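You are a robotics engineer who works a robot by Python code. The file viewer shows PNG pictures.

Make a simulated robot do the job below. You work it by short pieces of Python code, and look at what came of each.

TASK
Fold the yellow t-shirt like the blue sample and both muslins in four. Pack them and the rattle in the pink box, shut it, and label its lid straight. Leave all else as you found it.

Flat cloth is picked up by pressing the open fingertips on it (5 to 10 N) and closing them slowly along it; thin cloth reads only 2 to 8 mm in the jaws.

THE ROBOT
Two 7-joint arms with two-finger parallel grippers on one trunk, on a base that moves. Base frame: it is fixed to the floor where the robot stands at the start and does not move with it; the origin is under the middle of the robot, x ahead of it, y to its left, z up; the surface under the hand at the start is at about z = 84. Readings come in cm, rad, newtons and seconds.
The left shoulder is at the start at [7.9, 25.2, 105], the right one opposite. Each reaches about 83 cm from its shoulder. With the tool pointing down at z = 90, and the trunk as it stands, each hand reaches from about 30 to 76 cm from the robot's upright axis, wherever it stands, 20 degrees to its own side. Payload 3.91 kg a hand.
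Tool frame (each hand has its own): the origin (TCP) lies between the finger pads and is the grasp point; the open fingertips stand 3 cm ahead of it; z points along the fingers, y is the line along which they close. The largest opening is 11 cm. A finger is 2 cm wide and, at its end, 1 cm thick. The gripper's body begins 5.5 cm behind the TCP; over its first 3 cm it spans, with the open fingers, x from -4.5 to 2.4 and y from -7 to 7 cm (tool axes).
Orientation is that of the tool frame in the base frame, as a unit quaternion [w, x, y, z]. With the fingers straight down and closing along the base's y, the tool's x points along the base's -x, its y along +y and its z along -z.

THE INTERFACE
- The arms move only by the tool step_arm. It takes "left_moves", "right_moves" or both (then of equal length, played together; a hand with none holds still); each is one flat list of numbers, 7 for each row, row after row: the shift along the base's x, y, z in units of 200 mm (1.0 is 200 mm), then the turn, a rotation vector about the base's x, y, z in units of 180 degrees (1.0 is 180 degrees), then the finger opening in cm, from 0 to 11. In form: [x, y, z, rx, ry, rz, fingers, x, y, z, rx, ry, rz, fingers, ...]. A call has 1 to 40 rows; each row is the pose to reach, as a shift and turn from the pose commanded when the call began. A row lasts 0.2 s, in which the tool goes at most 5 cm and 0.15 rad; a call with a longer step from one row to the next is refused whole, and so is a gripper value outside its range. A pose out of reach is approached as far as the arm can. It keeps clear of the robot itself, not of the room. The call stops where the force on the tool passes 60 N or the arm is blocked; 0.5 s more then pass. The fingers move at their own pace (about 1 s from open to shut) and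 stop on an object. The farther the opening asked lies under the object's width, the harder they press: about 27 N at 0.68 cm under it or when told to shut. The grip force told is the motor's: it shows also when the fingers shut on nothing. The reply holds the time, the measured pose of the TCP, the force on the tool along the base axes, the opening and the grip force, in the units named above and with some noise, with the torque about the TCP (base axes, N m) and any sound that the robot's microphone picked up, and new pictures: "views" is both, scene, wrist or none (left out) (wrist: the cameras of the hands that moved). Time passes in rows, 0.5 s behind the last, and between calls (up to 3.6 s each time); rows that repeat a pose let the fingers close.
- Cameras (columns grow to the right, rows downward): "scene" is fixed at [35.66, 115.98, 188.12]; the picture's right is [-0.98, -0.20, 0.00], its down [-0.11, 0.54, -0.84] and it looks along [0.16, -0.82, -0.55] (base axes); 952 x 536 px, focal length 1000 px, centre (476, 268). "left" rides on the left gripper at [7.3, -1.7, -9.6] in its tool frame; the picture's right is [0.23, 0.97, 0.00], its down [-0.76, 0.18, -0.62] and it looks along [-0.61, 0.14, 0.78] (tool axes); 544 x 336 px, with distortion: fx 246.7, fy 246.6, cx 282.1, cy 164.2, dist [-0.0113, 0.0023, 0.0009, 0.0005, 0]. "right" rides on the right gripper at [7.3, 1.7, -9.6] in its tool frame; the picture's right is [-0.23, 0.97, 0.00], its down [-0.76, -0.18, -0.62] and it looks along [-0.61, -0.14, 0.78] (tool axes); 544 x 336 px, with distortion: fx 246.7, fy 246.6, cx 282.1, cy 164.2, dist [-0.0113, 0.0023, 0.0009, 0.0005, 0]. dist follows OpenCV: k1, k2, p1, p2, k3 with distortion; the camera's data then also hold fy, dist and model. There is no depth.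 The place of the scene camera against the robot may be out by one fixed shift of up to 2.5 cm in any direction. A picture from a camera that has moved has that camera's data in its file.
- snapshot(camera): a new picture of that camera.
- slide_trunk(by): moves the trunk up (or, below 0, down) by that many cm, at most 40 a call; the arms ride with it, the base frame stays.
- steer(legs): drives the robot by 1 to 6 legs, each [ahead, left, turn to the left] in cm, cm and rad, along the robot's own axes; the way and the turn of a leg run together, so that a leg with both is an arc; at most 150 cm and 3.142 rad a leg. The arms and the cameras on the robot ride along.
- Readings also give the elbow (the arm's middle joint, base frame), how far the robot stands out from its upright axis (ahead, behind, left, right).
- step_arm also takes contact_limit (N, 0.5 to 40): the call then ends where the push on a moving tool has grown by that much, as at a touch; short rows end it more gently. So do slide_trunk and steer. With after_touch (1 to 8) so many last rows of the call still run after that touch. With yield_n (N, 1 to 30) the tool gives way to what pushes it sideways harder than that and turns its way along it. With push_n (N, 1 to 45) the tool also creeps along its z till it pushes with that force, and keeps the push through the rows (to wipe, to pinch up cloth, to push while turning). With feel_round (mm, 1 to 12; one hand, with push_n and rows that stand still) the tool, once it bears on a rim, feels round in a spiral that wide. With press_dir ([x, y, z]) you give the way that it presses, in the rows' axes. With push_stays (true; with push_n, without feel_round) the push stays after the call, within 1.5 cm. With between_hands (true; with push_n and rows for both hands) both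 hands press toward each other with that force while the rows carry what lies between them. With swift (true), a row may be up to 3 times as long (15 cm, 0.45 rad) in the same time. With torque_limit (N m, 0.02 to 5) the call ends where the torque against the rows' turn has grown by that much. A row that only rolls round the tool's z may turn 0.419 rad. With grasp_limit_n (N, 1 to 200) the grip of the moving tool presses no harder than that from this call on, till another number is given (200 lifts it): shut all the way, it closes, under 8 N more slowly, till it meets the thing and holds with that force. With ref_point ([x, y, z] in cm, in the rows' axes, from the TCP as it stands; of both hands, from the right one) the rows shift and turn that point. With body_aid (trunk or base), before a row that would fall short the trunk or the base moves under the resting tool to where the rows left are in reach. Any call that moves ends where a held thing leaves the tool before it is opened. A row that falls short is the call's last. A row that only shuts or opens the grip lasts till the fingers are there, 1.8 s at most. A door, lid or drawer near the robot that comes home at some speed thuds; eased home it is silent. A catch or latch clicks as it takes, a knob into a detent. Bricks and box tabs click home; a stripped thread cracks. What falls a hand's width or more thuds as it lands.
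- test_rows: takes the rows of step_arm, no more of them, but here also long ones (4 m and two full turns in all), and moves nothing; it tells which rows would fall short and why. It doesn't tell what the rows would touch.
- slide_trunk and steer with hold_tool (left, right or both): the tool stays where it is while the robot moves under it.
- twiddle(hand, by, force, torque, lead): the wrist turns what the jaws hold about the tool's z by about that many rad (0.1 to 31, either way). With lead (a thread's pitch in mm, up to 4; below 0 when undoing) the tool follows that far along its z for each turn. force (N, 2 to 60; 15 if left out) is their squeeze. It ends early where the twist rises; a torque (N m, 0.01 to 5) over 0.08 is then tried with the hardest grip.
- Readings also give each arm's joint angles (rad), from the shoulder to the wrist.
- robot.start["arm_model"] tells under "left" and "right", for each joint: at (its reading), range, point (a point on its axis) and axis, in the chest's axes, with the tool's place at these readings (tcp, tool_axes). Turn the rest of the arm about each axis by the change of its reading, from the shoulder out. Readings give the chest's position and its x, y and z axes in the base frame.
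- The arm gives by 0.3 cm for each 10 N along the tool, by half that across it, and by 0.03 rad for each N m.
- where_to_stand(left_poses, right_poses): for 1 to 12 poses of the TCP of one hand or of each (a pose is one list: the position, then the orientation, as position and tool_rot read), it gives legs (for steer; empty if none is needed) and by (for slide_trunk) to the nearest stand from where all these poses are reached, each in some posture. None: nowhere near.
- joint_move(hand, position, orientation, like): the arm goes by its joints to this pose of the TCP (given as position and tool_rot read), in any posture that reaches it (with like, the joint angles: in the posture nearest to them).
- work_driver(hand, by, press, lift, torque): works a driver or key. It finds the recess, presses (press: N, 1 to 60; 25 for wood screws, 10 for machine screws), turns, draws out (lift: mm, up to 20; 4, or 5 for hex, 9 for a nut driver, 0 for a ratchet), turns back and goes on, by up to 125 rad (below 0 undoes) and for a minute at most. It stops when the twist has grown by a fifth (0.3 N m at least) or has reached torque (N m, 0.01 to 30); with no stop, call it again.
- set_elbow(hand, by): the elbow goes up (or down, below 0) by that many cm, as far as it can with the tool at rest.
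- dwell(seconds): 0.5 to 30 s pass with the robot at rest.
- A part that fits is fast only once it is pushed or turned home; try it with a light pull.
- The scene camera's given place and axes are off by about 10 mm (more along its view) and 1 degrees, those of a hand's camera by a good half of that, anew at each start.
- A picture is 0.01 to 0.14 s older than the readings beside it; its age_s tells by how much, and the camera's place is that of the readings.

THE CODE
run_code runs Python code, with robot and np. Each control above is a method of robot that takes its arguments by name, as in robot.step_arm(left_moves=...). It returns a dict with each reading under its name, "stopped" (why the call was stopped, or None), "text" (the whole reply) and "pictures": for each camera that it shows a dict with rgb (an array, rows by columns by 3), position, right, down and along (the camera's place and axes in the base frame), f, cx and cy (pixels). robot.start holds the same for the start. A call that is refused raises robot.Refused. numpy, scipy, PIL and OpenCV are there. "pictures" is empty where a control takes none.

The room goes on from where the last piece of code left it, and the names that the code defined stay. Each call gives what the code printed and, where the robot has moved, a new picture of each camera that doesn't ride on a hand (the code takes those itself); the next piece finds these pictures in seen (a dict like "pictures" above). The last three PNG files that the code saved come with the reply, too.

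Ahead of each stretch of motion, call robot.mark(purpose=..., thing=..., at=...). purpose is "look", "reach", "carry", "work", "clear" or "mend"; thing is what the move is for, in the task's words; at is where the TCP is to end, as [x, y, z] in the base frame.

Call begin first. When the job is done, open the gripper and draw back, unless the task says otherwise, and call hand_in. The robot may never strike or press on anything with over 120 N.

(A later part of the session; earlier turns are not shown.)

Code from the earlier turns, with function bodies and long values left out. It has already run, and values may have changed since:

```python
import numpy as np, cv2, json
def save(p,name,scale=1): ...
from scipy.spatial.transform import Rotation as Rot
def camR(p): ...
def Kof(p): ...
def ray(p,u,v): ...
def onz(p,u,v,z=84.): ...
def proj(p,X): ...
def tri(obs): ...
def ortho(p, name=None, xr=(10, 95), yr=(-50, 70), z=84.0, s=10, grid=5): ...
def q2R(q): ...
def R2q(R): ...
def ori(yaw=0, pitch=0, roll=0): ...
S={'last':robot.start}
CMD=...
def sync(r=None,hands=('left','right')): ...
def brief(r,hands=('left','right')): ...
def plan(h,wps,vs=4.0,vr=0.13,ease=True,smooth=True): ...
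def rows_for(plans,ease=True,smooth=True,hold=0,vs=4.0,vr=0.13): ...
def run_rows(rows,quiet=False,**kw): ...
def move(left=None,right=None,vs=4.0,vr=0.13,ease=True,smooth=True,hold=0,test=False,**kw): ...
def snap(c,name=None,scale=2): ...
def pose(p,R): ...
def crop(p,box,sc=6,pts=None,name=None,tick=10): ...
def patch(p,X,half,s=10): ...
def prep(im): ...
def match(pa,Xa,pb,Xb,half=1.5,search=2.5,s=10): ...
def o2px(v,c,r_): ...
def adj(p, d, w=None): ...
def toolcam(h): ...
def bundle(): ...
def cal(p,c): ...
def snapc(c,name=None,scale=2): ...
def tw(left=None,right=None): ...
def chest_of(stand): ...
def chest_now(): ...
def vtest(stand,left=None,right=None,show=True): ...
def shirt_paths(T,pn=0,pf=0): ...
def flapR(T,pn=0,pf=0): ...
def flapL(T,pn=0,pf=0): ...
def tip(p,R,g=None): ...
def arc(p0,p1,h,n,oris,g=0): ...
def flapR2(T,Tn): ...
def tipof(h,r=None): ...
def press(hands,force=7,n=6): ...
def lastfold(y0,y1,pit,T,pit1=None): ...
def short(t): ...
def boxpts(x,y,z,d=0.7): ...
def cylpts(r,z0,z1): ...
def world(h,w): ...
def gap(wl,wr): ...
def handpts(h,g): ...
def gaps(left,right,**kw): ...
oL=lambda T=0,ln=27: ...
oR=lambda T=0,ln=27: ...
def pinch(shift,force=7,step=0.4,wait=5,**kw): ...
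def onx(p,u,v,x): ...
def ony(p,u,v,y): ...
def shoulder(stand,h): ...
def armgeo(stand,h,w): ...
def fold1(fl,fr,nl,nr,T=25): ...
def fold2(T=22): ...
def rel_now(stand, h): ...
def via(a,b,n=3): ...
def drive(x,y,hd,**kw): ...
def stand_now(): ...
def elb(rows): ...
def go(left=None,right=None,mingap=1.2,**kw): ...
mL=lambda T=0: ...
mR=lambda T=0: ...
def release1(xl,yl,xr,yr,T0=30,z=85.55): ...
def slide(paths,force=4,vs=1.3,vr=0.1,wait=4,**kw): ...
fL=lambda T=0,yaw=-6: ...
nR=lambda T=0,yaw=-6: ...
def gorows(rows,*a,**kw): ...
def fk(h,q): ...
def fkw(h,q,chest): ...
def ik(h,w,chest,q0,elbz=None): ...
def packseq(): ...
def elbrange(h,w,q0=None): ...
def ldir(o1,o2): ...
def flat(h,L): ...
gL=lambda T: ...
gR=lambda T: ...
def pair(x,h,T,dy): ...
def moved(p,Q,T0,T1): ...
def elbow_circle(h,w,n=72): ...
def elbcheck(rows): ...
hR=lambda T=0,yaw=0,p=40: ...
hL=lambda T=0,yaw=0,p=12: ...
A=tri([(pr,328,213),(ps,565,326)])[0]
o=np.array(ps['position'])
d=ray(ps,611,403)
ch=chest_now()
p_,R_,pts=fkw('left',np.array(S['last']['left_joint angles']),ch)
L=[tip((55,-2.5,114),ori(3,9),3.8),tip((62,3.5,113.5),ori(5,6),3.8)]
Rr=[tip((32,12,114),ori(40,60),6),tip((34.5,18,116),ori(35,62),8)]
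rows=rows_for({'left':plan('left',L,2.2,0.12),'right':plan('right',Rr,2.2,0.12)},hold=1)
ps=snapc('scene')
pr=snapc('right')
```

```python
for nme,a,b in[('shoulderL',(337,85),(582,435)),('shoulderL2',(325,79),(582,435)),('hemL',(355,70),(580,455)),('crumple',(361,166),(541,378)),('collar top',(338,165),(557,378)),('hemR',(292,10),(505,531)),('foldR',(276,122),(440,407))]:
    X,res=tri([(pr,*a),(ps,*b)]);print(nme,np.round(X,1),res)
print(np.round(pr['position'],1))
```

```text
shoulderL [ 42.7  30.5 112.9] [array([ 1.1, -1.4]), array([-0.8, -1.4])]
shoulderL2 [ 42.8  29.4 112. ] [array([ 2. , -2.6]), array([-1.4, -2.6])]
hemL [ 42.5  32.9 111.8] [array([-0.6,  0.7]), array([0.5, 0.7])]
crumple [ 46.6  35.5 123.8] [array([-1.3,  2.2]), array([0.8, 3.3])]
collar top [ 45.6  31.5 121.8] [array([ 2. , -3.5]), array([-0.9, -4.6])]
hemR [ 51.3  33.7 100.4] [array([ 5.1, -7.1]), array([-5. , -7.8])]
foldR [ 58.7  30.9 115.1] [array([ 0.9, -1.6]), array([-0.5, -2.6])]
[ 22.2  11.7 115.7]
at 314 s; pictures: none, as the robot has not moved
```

```python
def segd(P,a,b):
    a=np.array(a);b=np.array(b);t=np.clip(((P-a)@(b-a))/((b-a)@(b-a)),0,1);return np.linalg.norm(P-(a+np.outer(t,b-a)),axis=1)
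p_,R_,pts=fkw('left',np.array(S['last']['left_joint angles']),chest_now());print(np.round(pts,1))
for az,tl_ in[(28,76),(32,76),(35,78)]:
    R=ori(az,tl_);x,y,z=R.as_matrix().T
    T=np.array([43.5,31.6,115.0])+3.3*z
    W=[tip(T-8*z,R,7.5),tip(T,R,7.5)]
    P=world('right',W[-1]);print(az,np.round(T,1),'upper arm axis dist',segd(P,pts[1],pts[3]).min().round(1),'elbow',np.linalg.norm(P-pts[3],axis=1).min().round(1))
    rows=rows_for({'right':plan('right',W,2,0.1)});gorows(rows,dry=True)
elbcheck(rows)
```

```text
[[ 12.   38.2 124.2]
 [ 16.1  44.  124.2]
 [ 25.4  40.7 125.4]
 [ 46.2  30.3 128.6]
 [ 52.5  22.4 130.7]
 [ 59.7   3.4 135.4]
 [ 60.3   3.4 130. ]]
28 [ 46.3  33.1 114.2] upper arm axis dist 7.0 elbow 10.2
12 rows, gap 19.3, elbow bound -22.2, right: row 7, 8, 9, 10, 11, 12 (row 7: joint 5 at its end; short by 1.5 cm and 0.035 rad; another posture of the arm reaches the last pose; with body_aid the robot looks for a place from which the rows are in reach)
NOT MOVED
32 [ 46.2  33.3 114.2] upper arm axis dist 7.1 elbow 10.1
12 rows, gap 19.2, elbow bound -22.3, right: row 7, 8, 9, 10, 11, 12 (row 7: joint 5 at its end; short by 0.4 cm and 0.017 rad; another posture of the arm reaches the last pose; with body_aid the robot looks for a place from which the rows are in reach)
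NOT MOVED
35 [ 46.1  33.5 114.3] upper arm axis dist 7.5 elbow 10.3
11 rows, gap 19.2, elbow bound -22.4, right: row 9, 10, 11 (row 9: joint 5 at its end; short by 2.1 cm and 0.0 rad; another posture of the arm reaches the last pose; with body_aid the robot looks for a place from which the rows are in reach)
NOT MOVED
right 
  0: low 98 up 142 j5 -2.86 j6 0.57 j7 -1.19 e0.1 d32
  1: low 97 up 140 j5 -2.86 j6 0.65 j7 -1.24 e0.1 d33
  3: low 97 up 132 j5 -2.86 j6 0.80 j7 -1.46 e0.2 d35
  4: low 97 up 126 j5 -2.86 j6 0.86 j7 -1.65 e0.4 d36
  6: low 97 up 115 j5 -2.86 j6 0.90 j7 -2.07 e0.8 d39
  7: low 97 up 114 j5 -2.86 j6 0.88 j7 -2.09 e0.8 d41
  9: low 99 up 114 j5 -2.86 j6 0.80 j7 -2.14 e0.8 d45
  10: low 99 up 114 j5 -2.86 j6 0.78 j7 -2.15 e0.8 d46
at 314 s; pictures: scene
```

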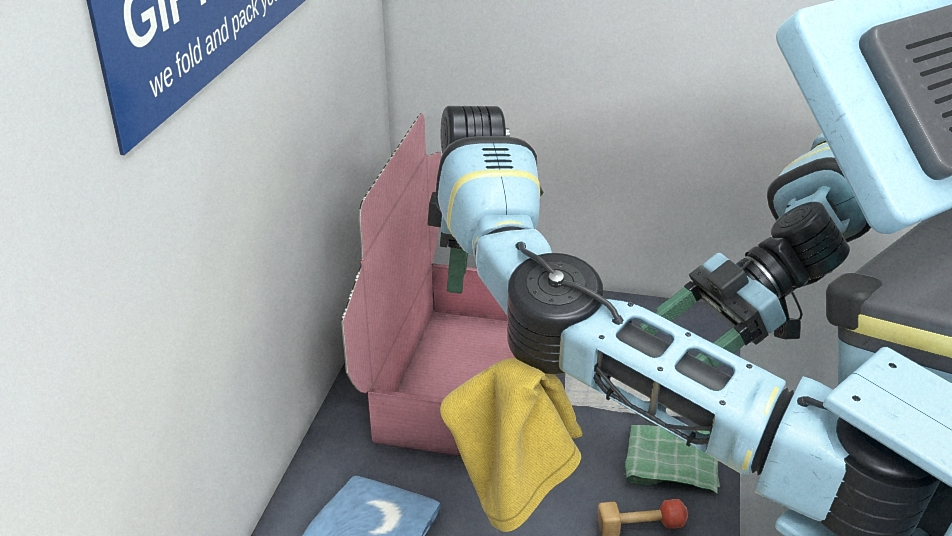

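```python
print(S['last']['right_joint angles'])
for az in(28,34,40):
  for tl_ in(60,65,70):
    R=ori(az,tl_);x,y,z=R.as_matrix().T
    T=np.array([43.5,31.6,115.3])+3.3*z
    W=[tip(T-8*z,R,7.5),tip(T,R,7.5)]
    P=world('right',W[-1]);print(az,tl_,np.round(T,1),'upper',segd(P,pts[1],pts[3]).min().round(1),'elbow',np.linalg.norm(P-pts[3],axis=1).min().round(1),end=' ')
    rows=rows_for({'right':plan('right',W,2,0.1)})
    print(short(robot.test_rows(right_moves=flat('right',rows['right']))['text'])[:110])
```

```text
[1.861, 0.33, -1.566, 2.286, -2.403, 0.829, -2.025]
28 60 [ 46.   32.9 113.6] upper 4.7 elbow 8.0 right: row 9, 10, 11 (row 9: the arm would meet the other arm; short by 1.2 cm and 0.0 rad; another posture of
28 65 [ 46.1  33.  113.9] upper 5.4 elbow 8.6 every row is in reach
28 70 [ 46.2  33.1 114.2] upper 6.0 elbow 9.2 every row is in reach
34 60 [ 45.9  33.2 113.6] upper 5.0 elbow 7.8 every row is in reach
34 65 [ 46.   33.3 113.9] upper 5.7 elbow 8.4 every row is in reach
34 70 [ 46.1  33.3 114.2] upper 6.3 elbow 9.1 every row is in reach
40 60 [ 45.7  33.4 113.6] upper 5.4 elbow 7.7 every row is in reach
40 65 [ 45.8  33.5 113.9] upper 6.0 elbow 8.3 every row is in reach
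40 70 [ 45.9  33.6 114.2] upper 6.5 elbow 8.9 every row is in reach
at 314 s; pictures: scene
```

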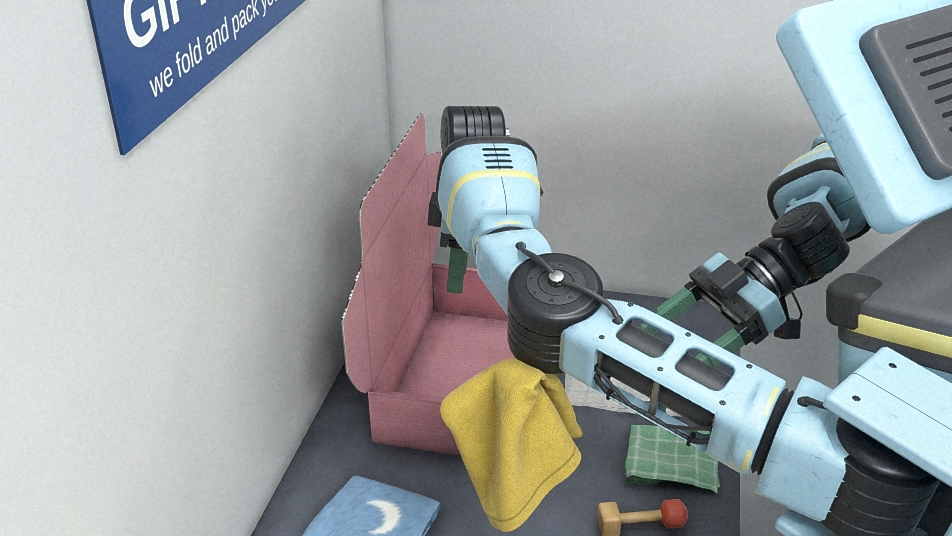

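```python
R=ori(33,70);x,y,z=R.as_matrix().T
T=np.array([43.5,31.6,115.3])+3.3*z
prB=pr
rows=rows_for({'right':plan('right',[tip(T-10*z+[0,-1.5,0],R,7.5),tip(T-5.5*z,R,7.5)],2,0.08)});elbcheck(rows)
robot.mark(purpose='mend',thing='yellow t-shirt',at=[float(v) for v in T-3*z])
gorows(rows,quiet=True);brief(S['last'])
ps=snapc('scene','s.png'); pr=snapc('right','r.png')
```

```text
right 
  0: low 98 up 143 j5 -2.86 j6 0.55 j7 -1.16 e0.1 d32
  1: low 98 up 143 j5 -2.86 j6 0.60 j7 -1.13 e0.1 d33
  2: low 98 up 143 j5 -2.86 j6 0.64 j7 -1.12 e0.1 d34
  3: low 98 up 142 j5 -2.86 j6 0.69 j7 -1.13 e0.1 d35
  5: low 98 up 140 j5 -2.86 j6 0.75 j7 -1.16 e0.1 d37
  6: low 99 up 140 j5 -2.86 j6 0.74 j7 -1.14 e0.1 d38
  7: low 99 up 139 j5 -2.86 j6 0.73 j7 -1.15 e0.1 d40
  8: low 99 up 138 j5 -2.86 j6 0.72 j7 -1.16 e0.1 d41
9 rows, gap 19.1, elbow bound -22.4, every row is in reach
t 316.6 stopped: None
  left p [61.7, 3.48, 116.54] z [ 0.11  0.01 -0.99] y [-0.09  1.   -0.  ] F [-0.2, -0.3, 0.1] w 3.77 gf 0.0 elb [46.21, 30.18, 128.59]
  right p [39.39, 29.02, 117.14] z [ 0.78  0.52 -0.35] y [-0.55  0.84  0.  ] F [0.1, 0.1, 0.2] w 7.45 gf 0.0 elb [17.39, -10.81, 123.3]
  > right joints allow a turn about the tool's z of: [1.745, -1.745]
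  > stops so far: 1
at 317 s; pictures: scene, s.png, r.png
```

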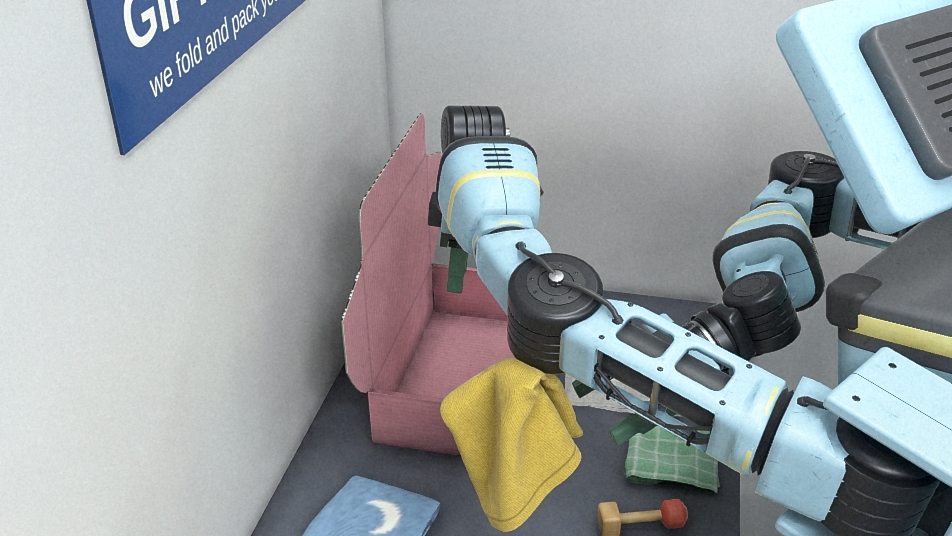

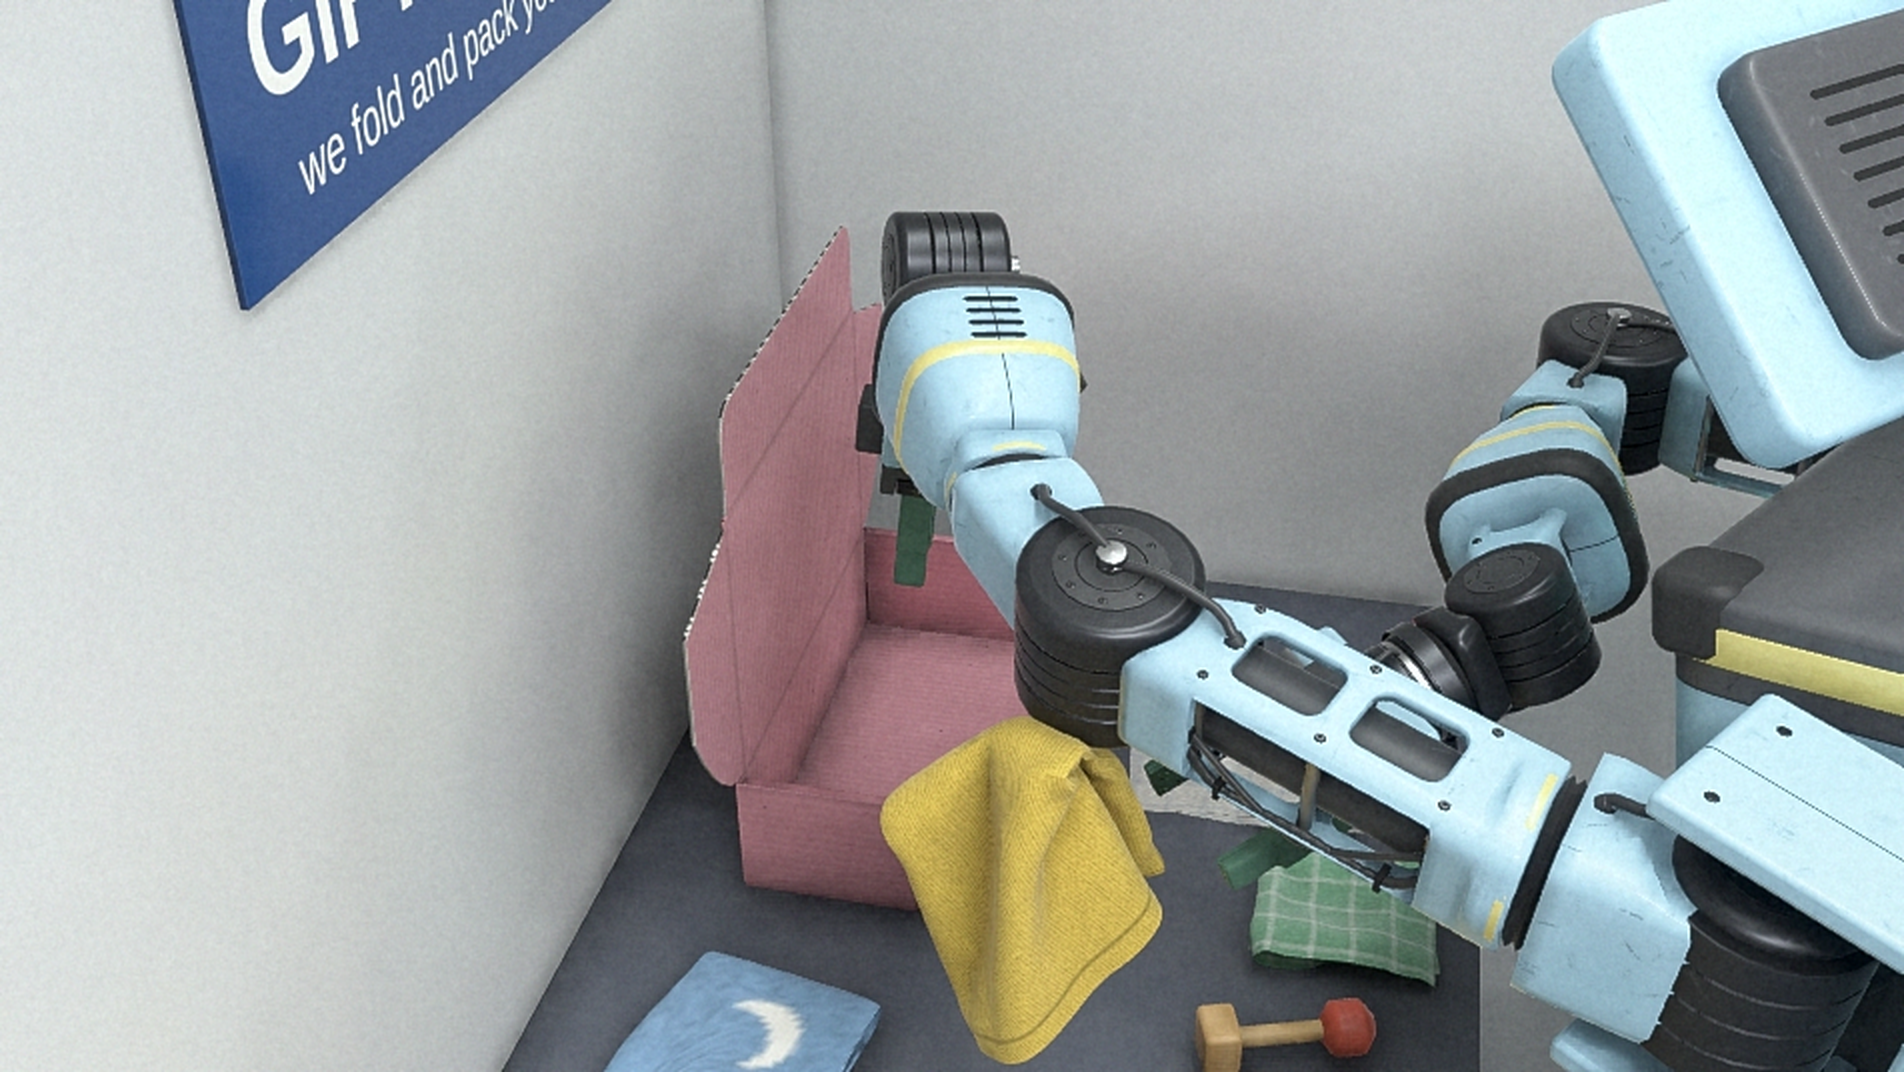

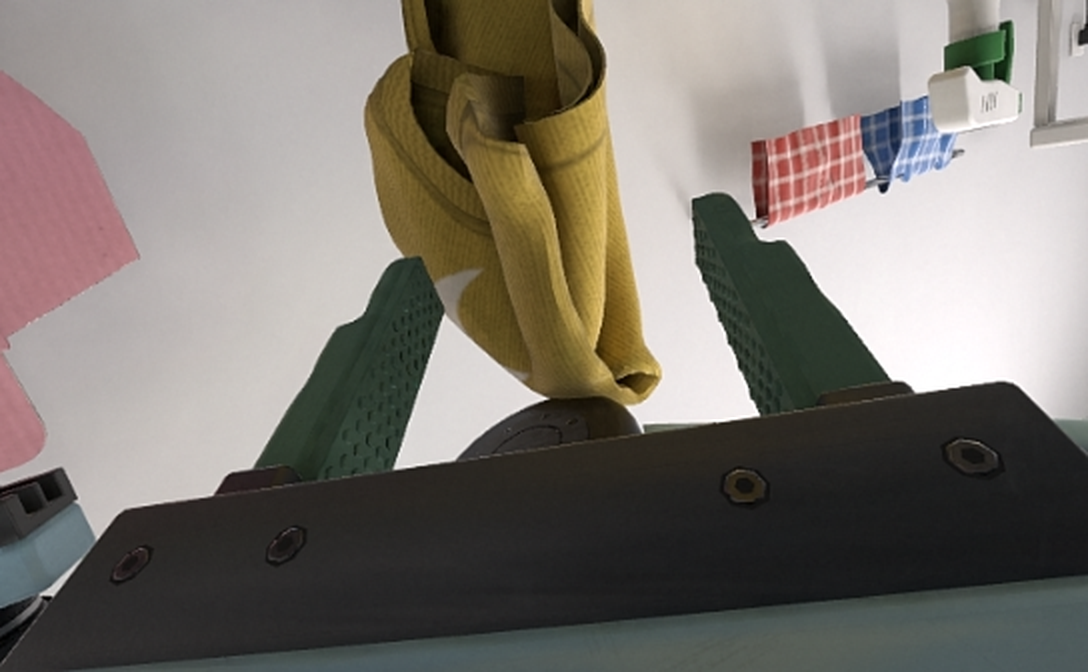

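```python
Rr_=q2R(S['last']['right_tool_rot']);tt=tipof('right')
for nme,a,b in[('shoulderL',(337,85),(263,72.5)),('hemL',(355.5,70),(302,41)),('hemstitch',(354,85),(304,66)),('crumple',(359,166),(319,190)),('collarL',(317,67),(234,37)),('collarR',(299,62),(207,26)),('flap',(326,69),(262,38.5))]:
    X,res=tri([(prB,*a),(pr,*b)]);print(nme,np.round(X,1),np.round(Rr_.inv().apply(X-tt),1),res)
```

```text
shoulderL [ 43.9  31.5 112.9] [ 2.3 -0.4  3.3] [array([0. , 0.1]), array([-0. , -0.1])]
hemL [ 44.   34.8 111.4] [2.9 2.2 5.6] [array([-0. , -0.2]), array([0. , 0.3])]
hemstitch [ 45.3  35.4 112.9] [1.1 2.1 6.4] [array([-0.1, -0.4]), array([0.2, 0.8])]
crumple [ 47.2  36.  123.6] [-9.6  1.6  4.5] [array([-0.2, -0.1]), array([0.3, 0.2])]
collarL [ 46.3  31.1 110.1] [ 4.1 -2.1  5.9] [array([0. , 0.1]), array([-0. , -0.1])]
collarR [ 48.3  30.1 108.9] [ 5.  -4.   7.4] [array([-0. , -0.4]), array([0.1, 0.7])]
flap [ 48.3  34.1 110.1] [ 3.1 -0.7  9. ] [array([0. , 0.1]), array([-0. , -0.1])]
at 317 s; pictures: none, as the robot has not moved
```

```python
T=tt+7.4*z+0.5*y-0.3*x
W=[tip(T,R,7.2)];P=world('right',W[-1]);print(np.round(T,1),'upper',segd(P,pts[1],pts[3]).min().round(1),'elbow',np.linalg.norm(P-pts[3],axis=1).min().round(1))
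rows=rows_for({'right':plan('right',W,1.6,0.08)});elbcheck(rows)
gorows(rows,quiet=True,contact_limit=8);brief(S['last'])
pr=snapc('right','r.png');ps=snapc('scene');crop(ps,(430,345,660,536),5,name='c.png');
```

```text
[ 47.4  34.8 113.8] upper 5.7 elbow 8.3
right 
  0: low 99 up 138 j5 -2.86 j6 0.71 j7 -1.16 e0.1 d42
  1: low 100 up 138 j5 -2.86 j6 0.69 j7 -1.16 e0.1 d43
  2: low 100 up 137 j5 -2.86 j6 0.67 j7 -1.16 e0.1 d44
  3: low 101 up 137 j5 -2.86 j6 0.64 j7 -1.16 e0.1 d46
  4: low 101 up 136 j5 -2.86 j6 0.62 j7 -1.15 e0.1 d47
  5: low 101 up 136 j5 -2.86 j6 0.60 j7 -1.15 e0.1 d48
6 rows, gap 22.5, elbow bound -10.8, every row is in reach
t 320.1 stopped: None
  left p [61.71, 3.49, 116.53] z [ 0.11  0.01 -0.99] y [-0.09  1.   -0.  ] F [-0.1, -0.2, 0.2] w 3.77 gf 0.0 elb [46.2, 30.31, 128.59]
  right p [45.04, 33.33, 114.89] z [ 0.79  0.52 -0.34] y [-0.55  0.84 -0.  ] F [-0.1, 0.0, 0.0] w 7.15 gf 0.1 elb [19.28, -5.41, 122.0]
  > right joints allow a turn about the tool's z of: [0.524, -0.349]
  > stops so far: 1
at 321 s; pictures: scene, r.png, c.png
```

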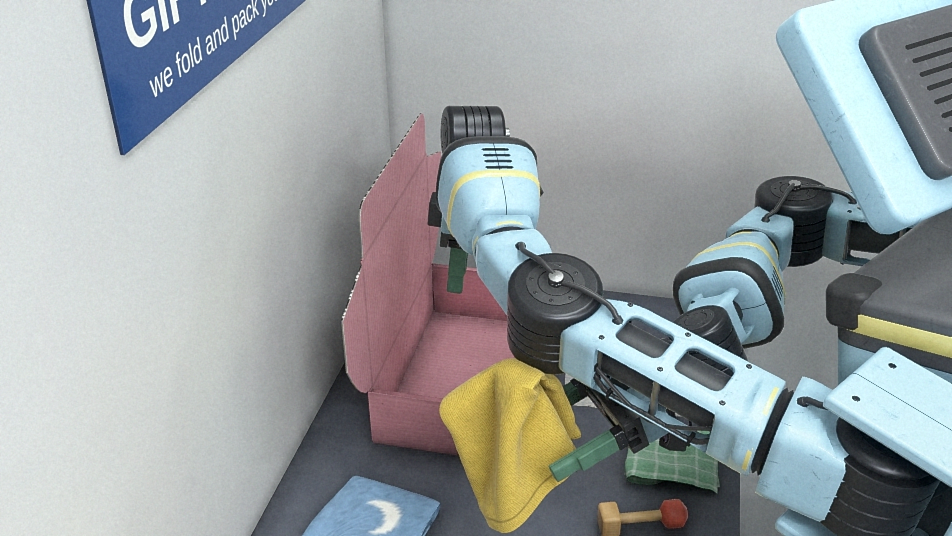

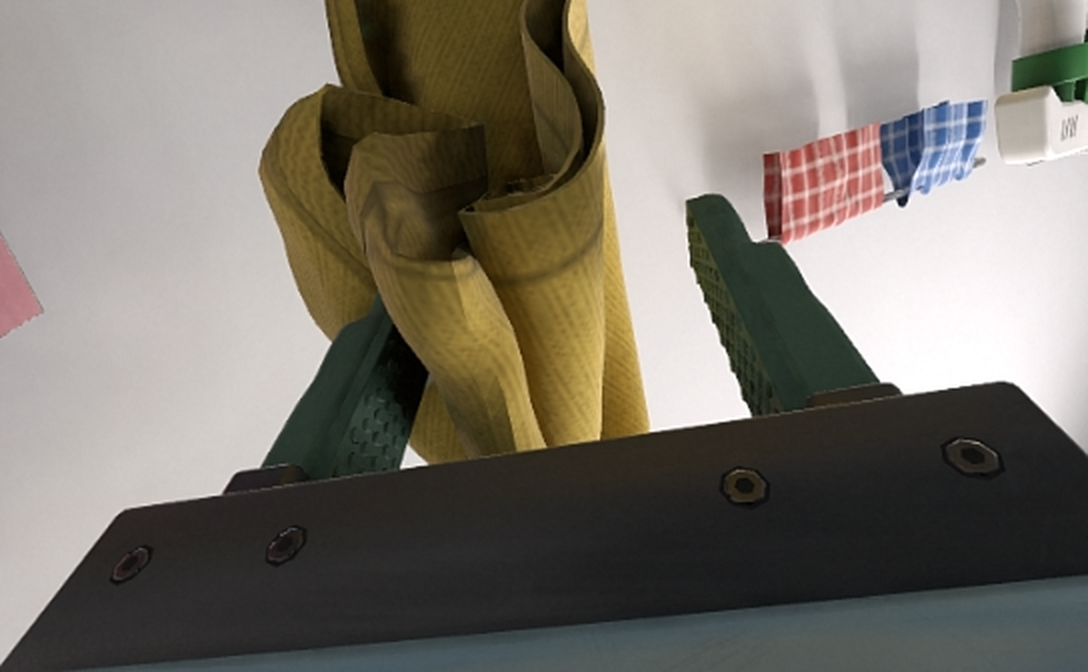

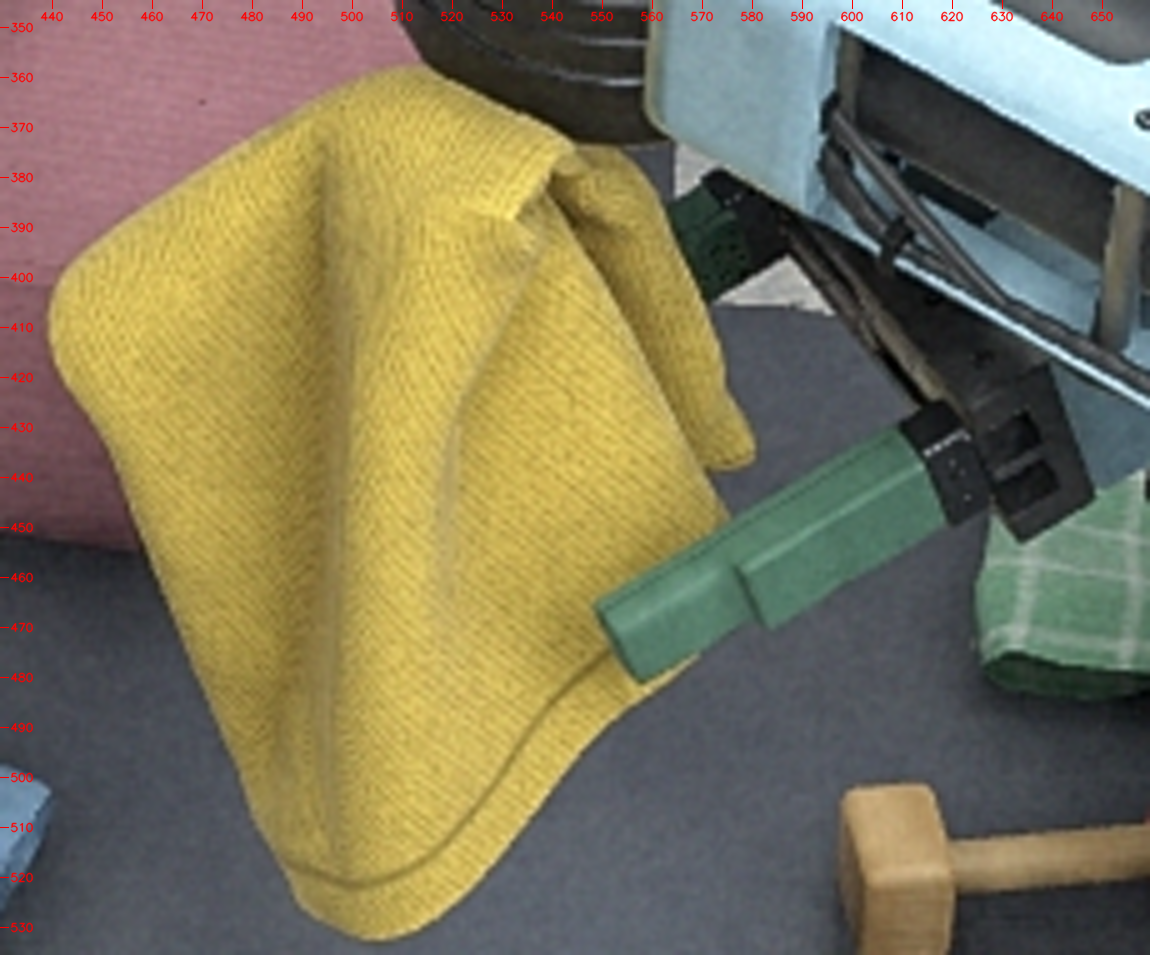

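```python
c=CMD['right']
r=run_rows({'right':[(c['p'],c['R'],0.)]*2},quiet=True); brief(r,['right']); CMD['right']['g']=0
ps=snapc('scene');crop(ps,(430,345,660,536),4,name='c.png');pr=snapc('right','r.png')
if r['right_width']>0.3:
    c=CMD['right'];dv=np.array([-0.15,-0.1,-1.0]);dv/=np.linalg.norm(dv)
    rows={'right':[(c['p']+dv*0.5*(i+1),c['R'],0) for i in range(10)]};elbcheck(rows)
    robot.mark(purpose='mend',thing='yellow t-shirt',at=[float(v) for v in rows['right'][-1][0]])
    gorows(rows,quiet=True,contact_limit=15);brief(S['last'],['right'])
    ps=snapc('scene');crop(ps,(430,345,660,536),4,name='d.png')
```

```text
t 326.1 stopped: None
  right p [45.04, 33.31, 114.92] z [ 0.79  0.52 -0.34] y [-0.55  0.84 -0.  ] F [0.2, 0.0, 0.6] w 0.88 gf 10.0 elb [19.28, -5.41, 122.0]
  > right joints allow a turn about the tool's z of: [0.524, -0.349]
  > stops so far: 1
right 
  0: low 101 up 135 j5 -2.86 j6 0.62 j7 -1.18 e0.1 d48
  1: low 101 up 134 j5 -2.86 j6 0.63 j7 -1.23 e0.1 d48
  3: low 100 up 132 j5 -2.86 j6 0.66 j7 -1.31 e0.2 d48
  4: low 100 up 131 j5 -2.86 j6 0.67 j7 -1.36 e0.2 d48
  5: low 100 up 129 j5 -2.86 j6 0.68 j7 -1.41 e0.2 d48
  6: low 99 up 128 j5 -2.86 j6 0.70 j7 -1.47 e0.3 d48
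  8: low 99 up 125 j5 -2.86 j6 0.72 j7 -1.58 e0.4 d48
  9: low 99 up 124 j5 -2.86 j6 0.73 j7 -1.64 e0.4 d48
10 rows, gap 22.7, elbow bound -6.5, every row is in reach
t 328.5 stopped: None
  right p [44.27, 32.83, 109.93] z [ 0.79  0.51 -0.34] y [-0.55  0.84 -0.  ] F [0.4, 0.3, 0.3] w 0.88 gf 9.8 elb [18.67, -5.9, 118.29]
  > right joints allow a turn about the tool's z of: [1.222, -1.222]
  > the left forearm leant on something, up to 5 N
  > stops so far: 1
at 329 s; pictures: scene, c.png, r.png, d.png
```

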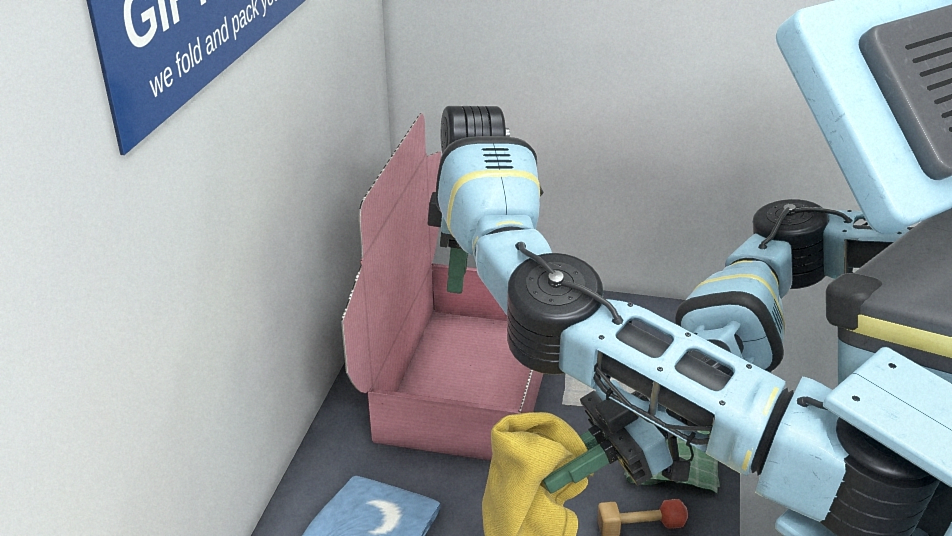

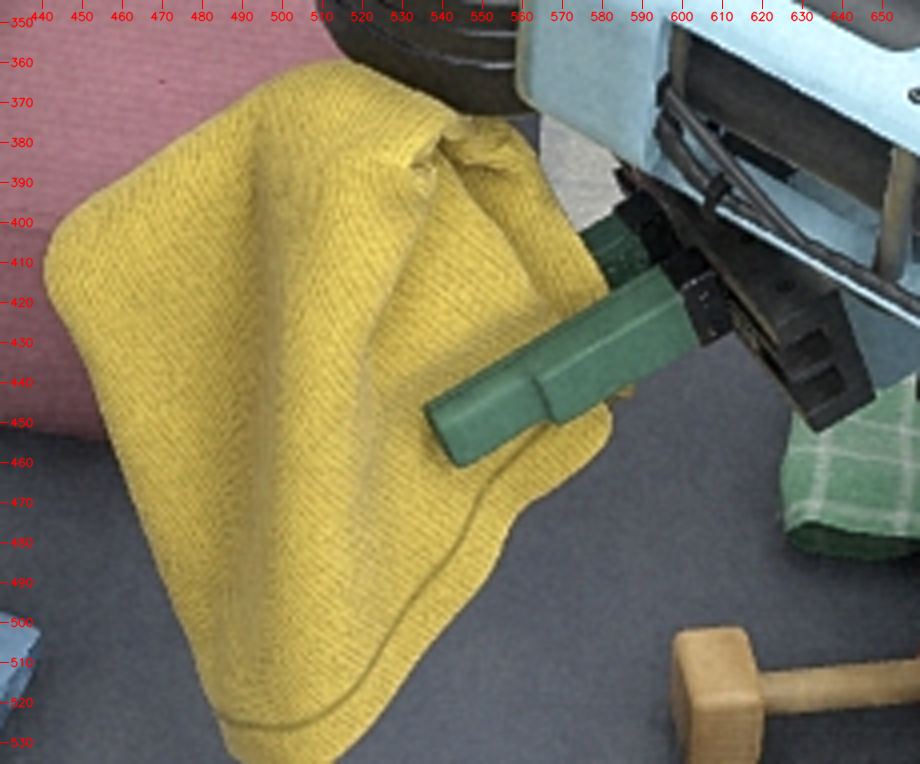

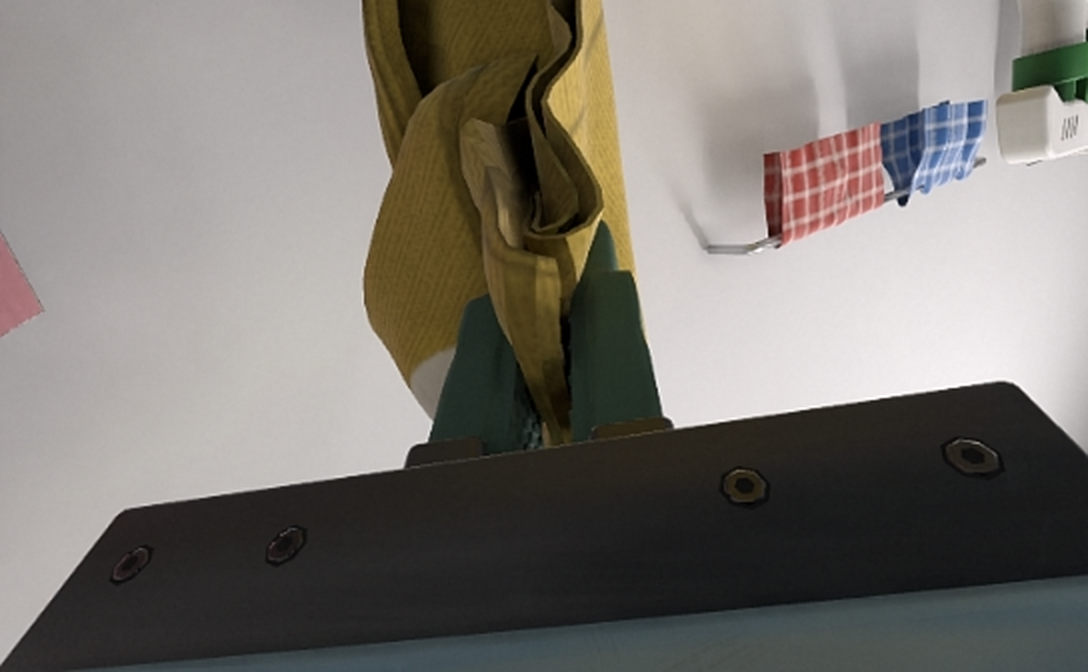

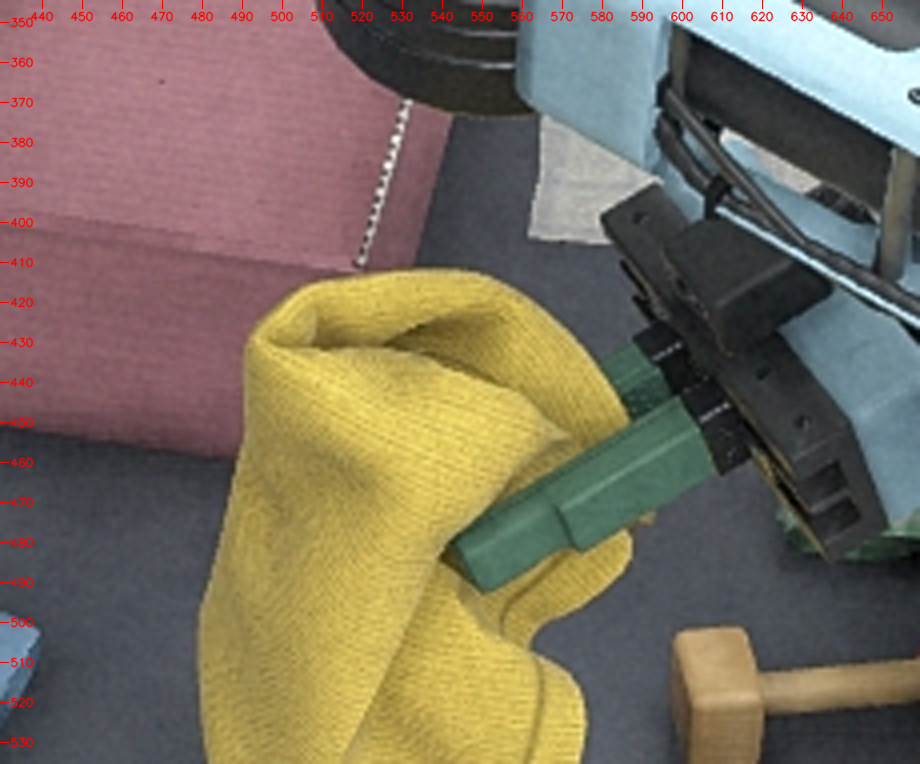

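```python
rl=lambda az,T:ori(az+90,0,-T)
R0=CMD['right']['R']
for az,T in[(25,45),(10,45),(0,40),(-10,40)]:
    R1=rl(az,T);Rm=Rot.from_rotvec((R1*R0.inv()).as_rotvec()*0.3)*R0
    W=[tip((43,29,108),Rm,0),tip((44,28,106),R1,0),tip((36,27,87),R1,0)]
    rows=rows_for({'right':plan('right',W,2.5,0.11)});print(az,T,end=' ');gorows(rows,dry=True)
elbcheck(rows)
```

```text
25 45 24 rows, gap 19.0, elbow bound -12.1, right: row 13, 14, 15, 16, 17, 18, 19, 20, 21 (row 13: the arm would meet the robot's body; short by 0.2 cm and 0.087 rad; another posture of the arm reaches the last pose; with body_aid the robot looks for a place from which the rows are in reach)
NOT MOVED
10 45 23 rows, gap 22.2, elbow bound -11.1, right: row 13, 14, 15, 16, 17, 18, 19, 20, 21 (row 13: the arm would meet the robot's body; short by 0.3 cm and 0.157 rad; another posture of the arm reaches the last pose; with body_aid the robot looks for a place from which the rows are in reach)
NOT MOVED
0 40 22 rows, gap 22.6, elbow bound -10.6, right: row 11, 12, 13, 14, 15, 16, 17, 18, 19, 20, 21, 22 (row 11: the arm would meet the robot's body; short by 0.3 cm and 0.105 rad; another posture of the arm reaches the last pose; with body_aid the robot looks for a place from which the rows are in reach)
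NOT MOVED
-10 40 22 rows, gap 23.0, elbow bound -10.0, right: row 10, 11, 12, 13, 14, 15, 16, 17, 18, 19, 20, 21, 22 (row 10: the arm would meet the robot's body; short by 0.3 cm and 0.105 rad; no clear posture reaches the last pose from here; it does with the base 0.0 cm ahead and 10.0 to the left; it does with the tool turned by [0.175, 0.157, 0.122] rad about the base axes; with body_aid the robot looks for a place from which the rows are in reach)
NOT MOVED
right 
  0: low 99 up 128 j5 -2.86 j6 0.71 j7 -1.48 e0.2 d47
  3: low 99 up 142 j5 -2.80 j6 0.54 j7 -1.18 e0.0 d44
  6: low 101 up 141 j5 -2.21 j6 0.60 j7 -2.02 e0.0 d46
  9: low 103 up 134 j5 -2.03 j6 1.01 j7 -2.68 e0.1 d49
  12: low 104 up 129 j5 -2.14 j6 1.34 j7 -3.00 e2.6 d51
  15: low 102 up 125 j5 -2.27 j6 1.41 j7 -3.00 e2.1 d50
  18: low 97 up 116 j5 -2.51 j6 1.51 j7 -3.00 e0.8 d49
  21: low 94 up 112 j5 -2.64 j6 1.47 j7 -2.89 e0.1 d49
at 332 s; pictures: scene
```

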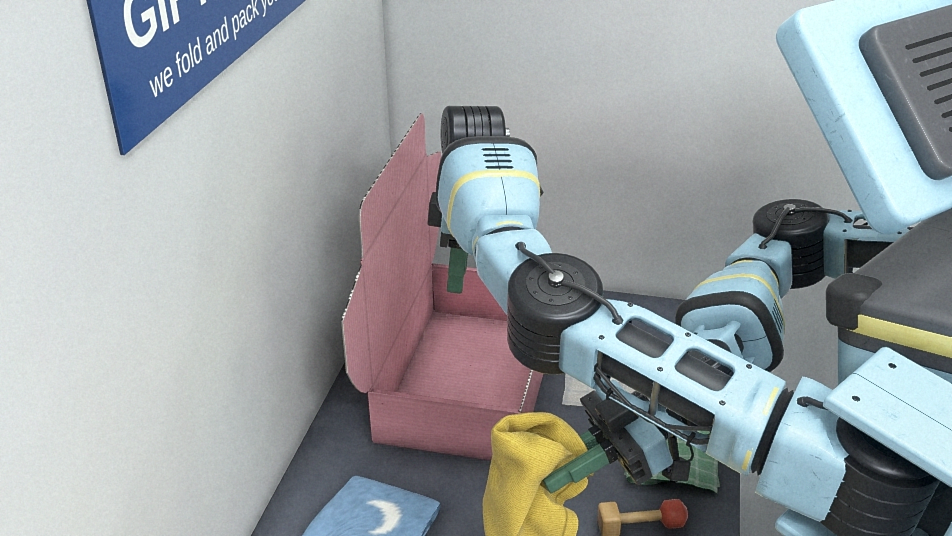

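```python
import inspect
ps=snapc('scene','s.png'); pr=snapc('right','r.png'); pl=snapc('left','l.png')
```

```text
at 332 s; pictures: s.png, r.png, l.png
```

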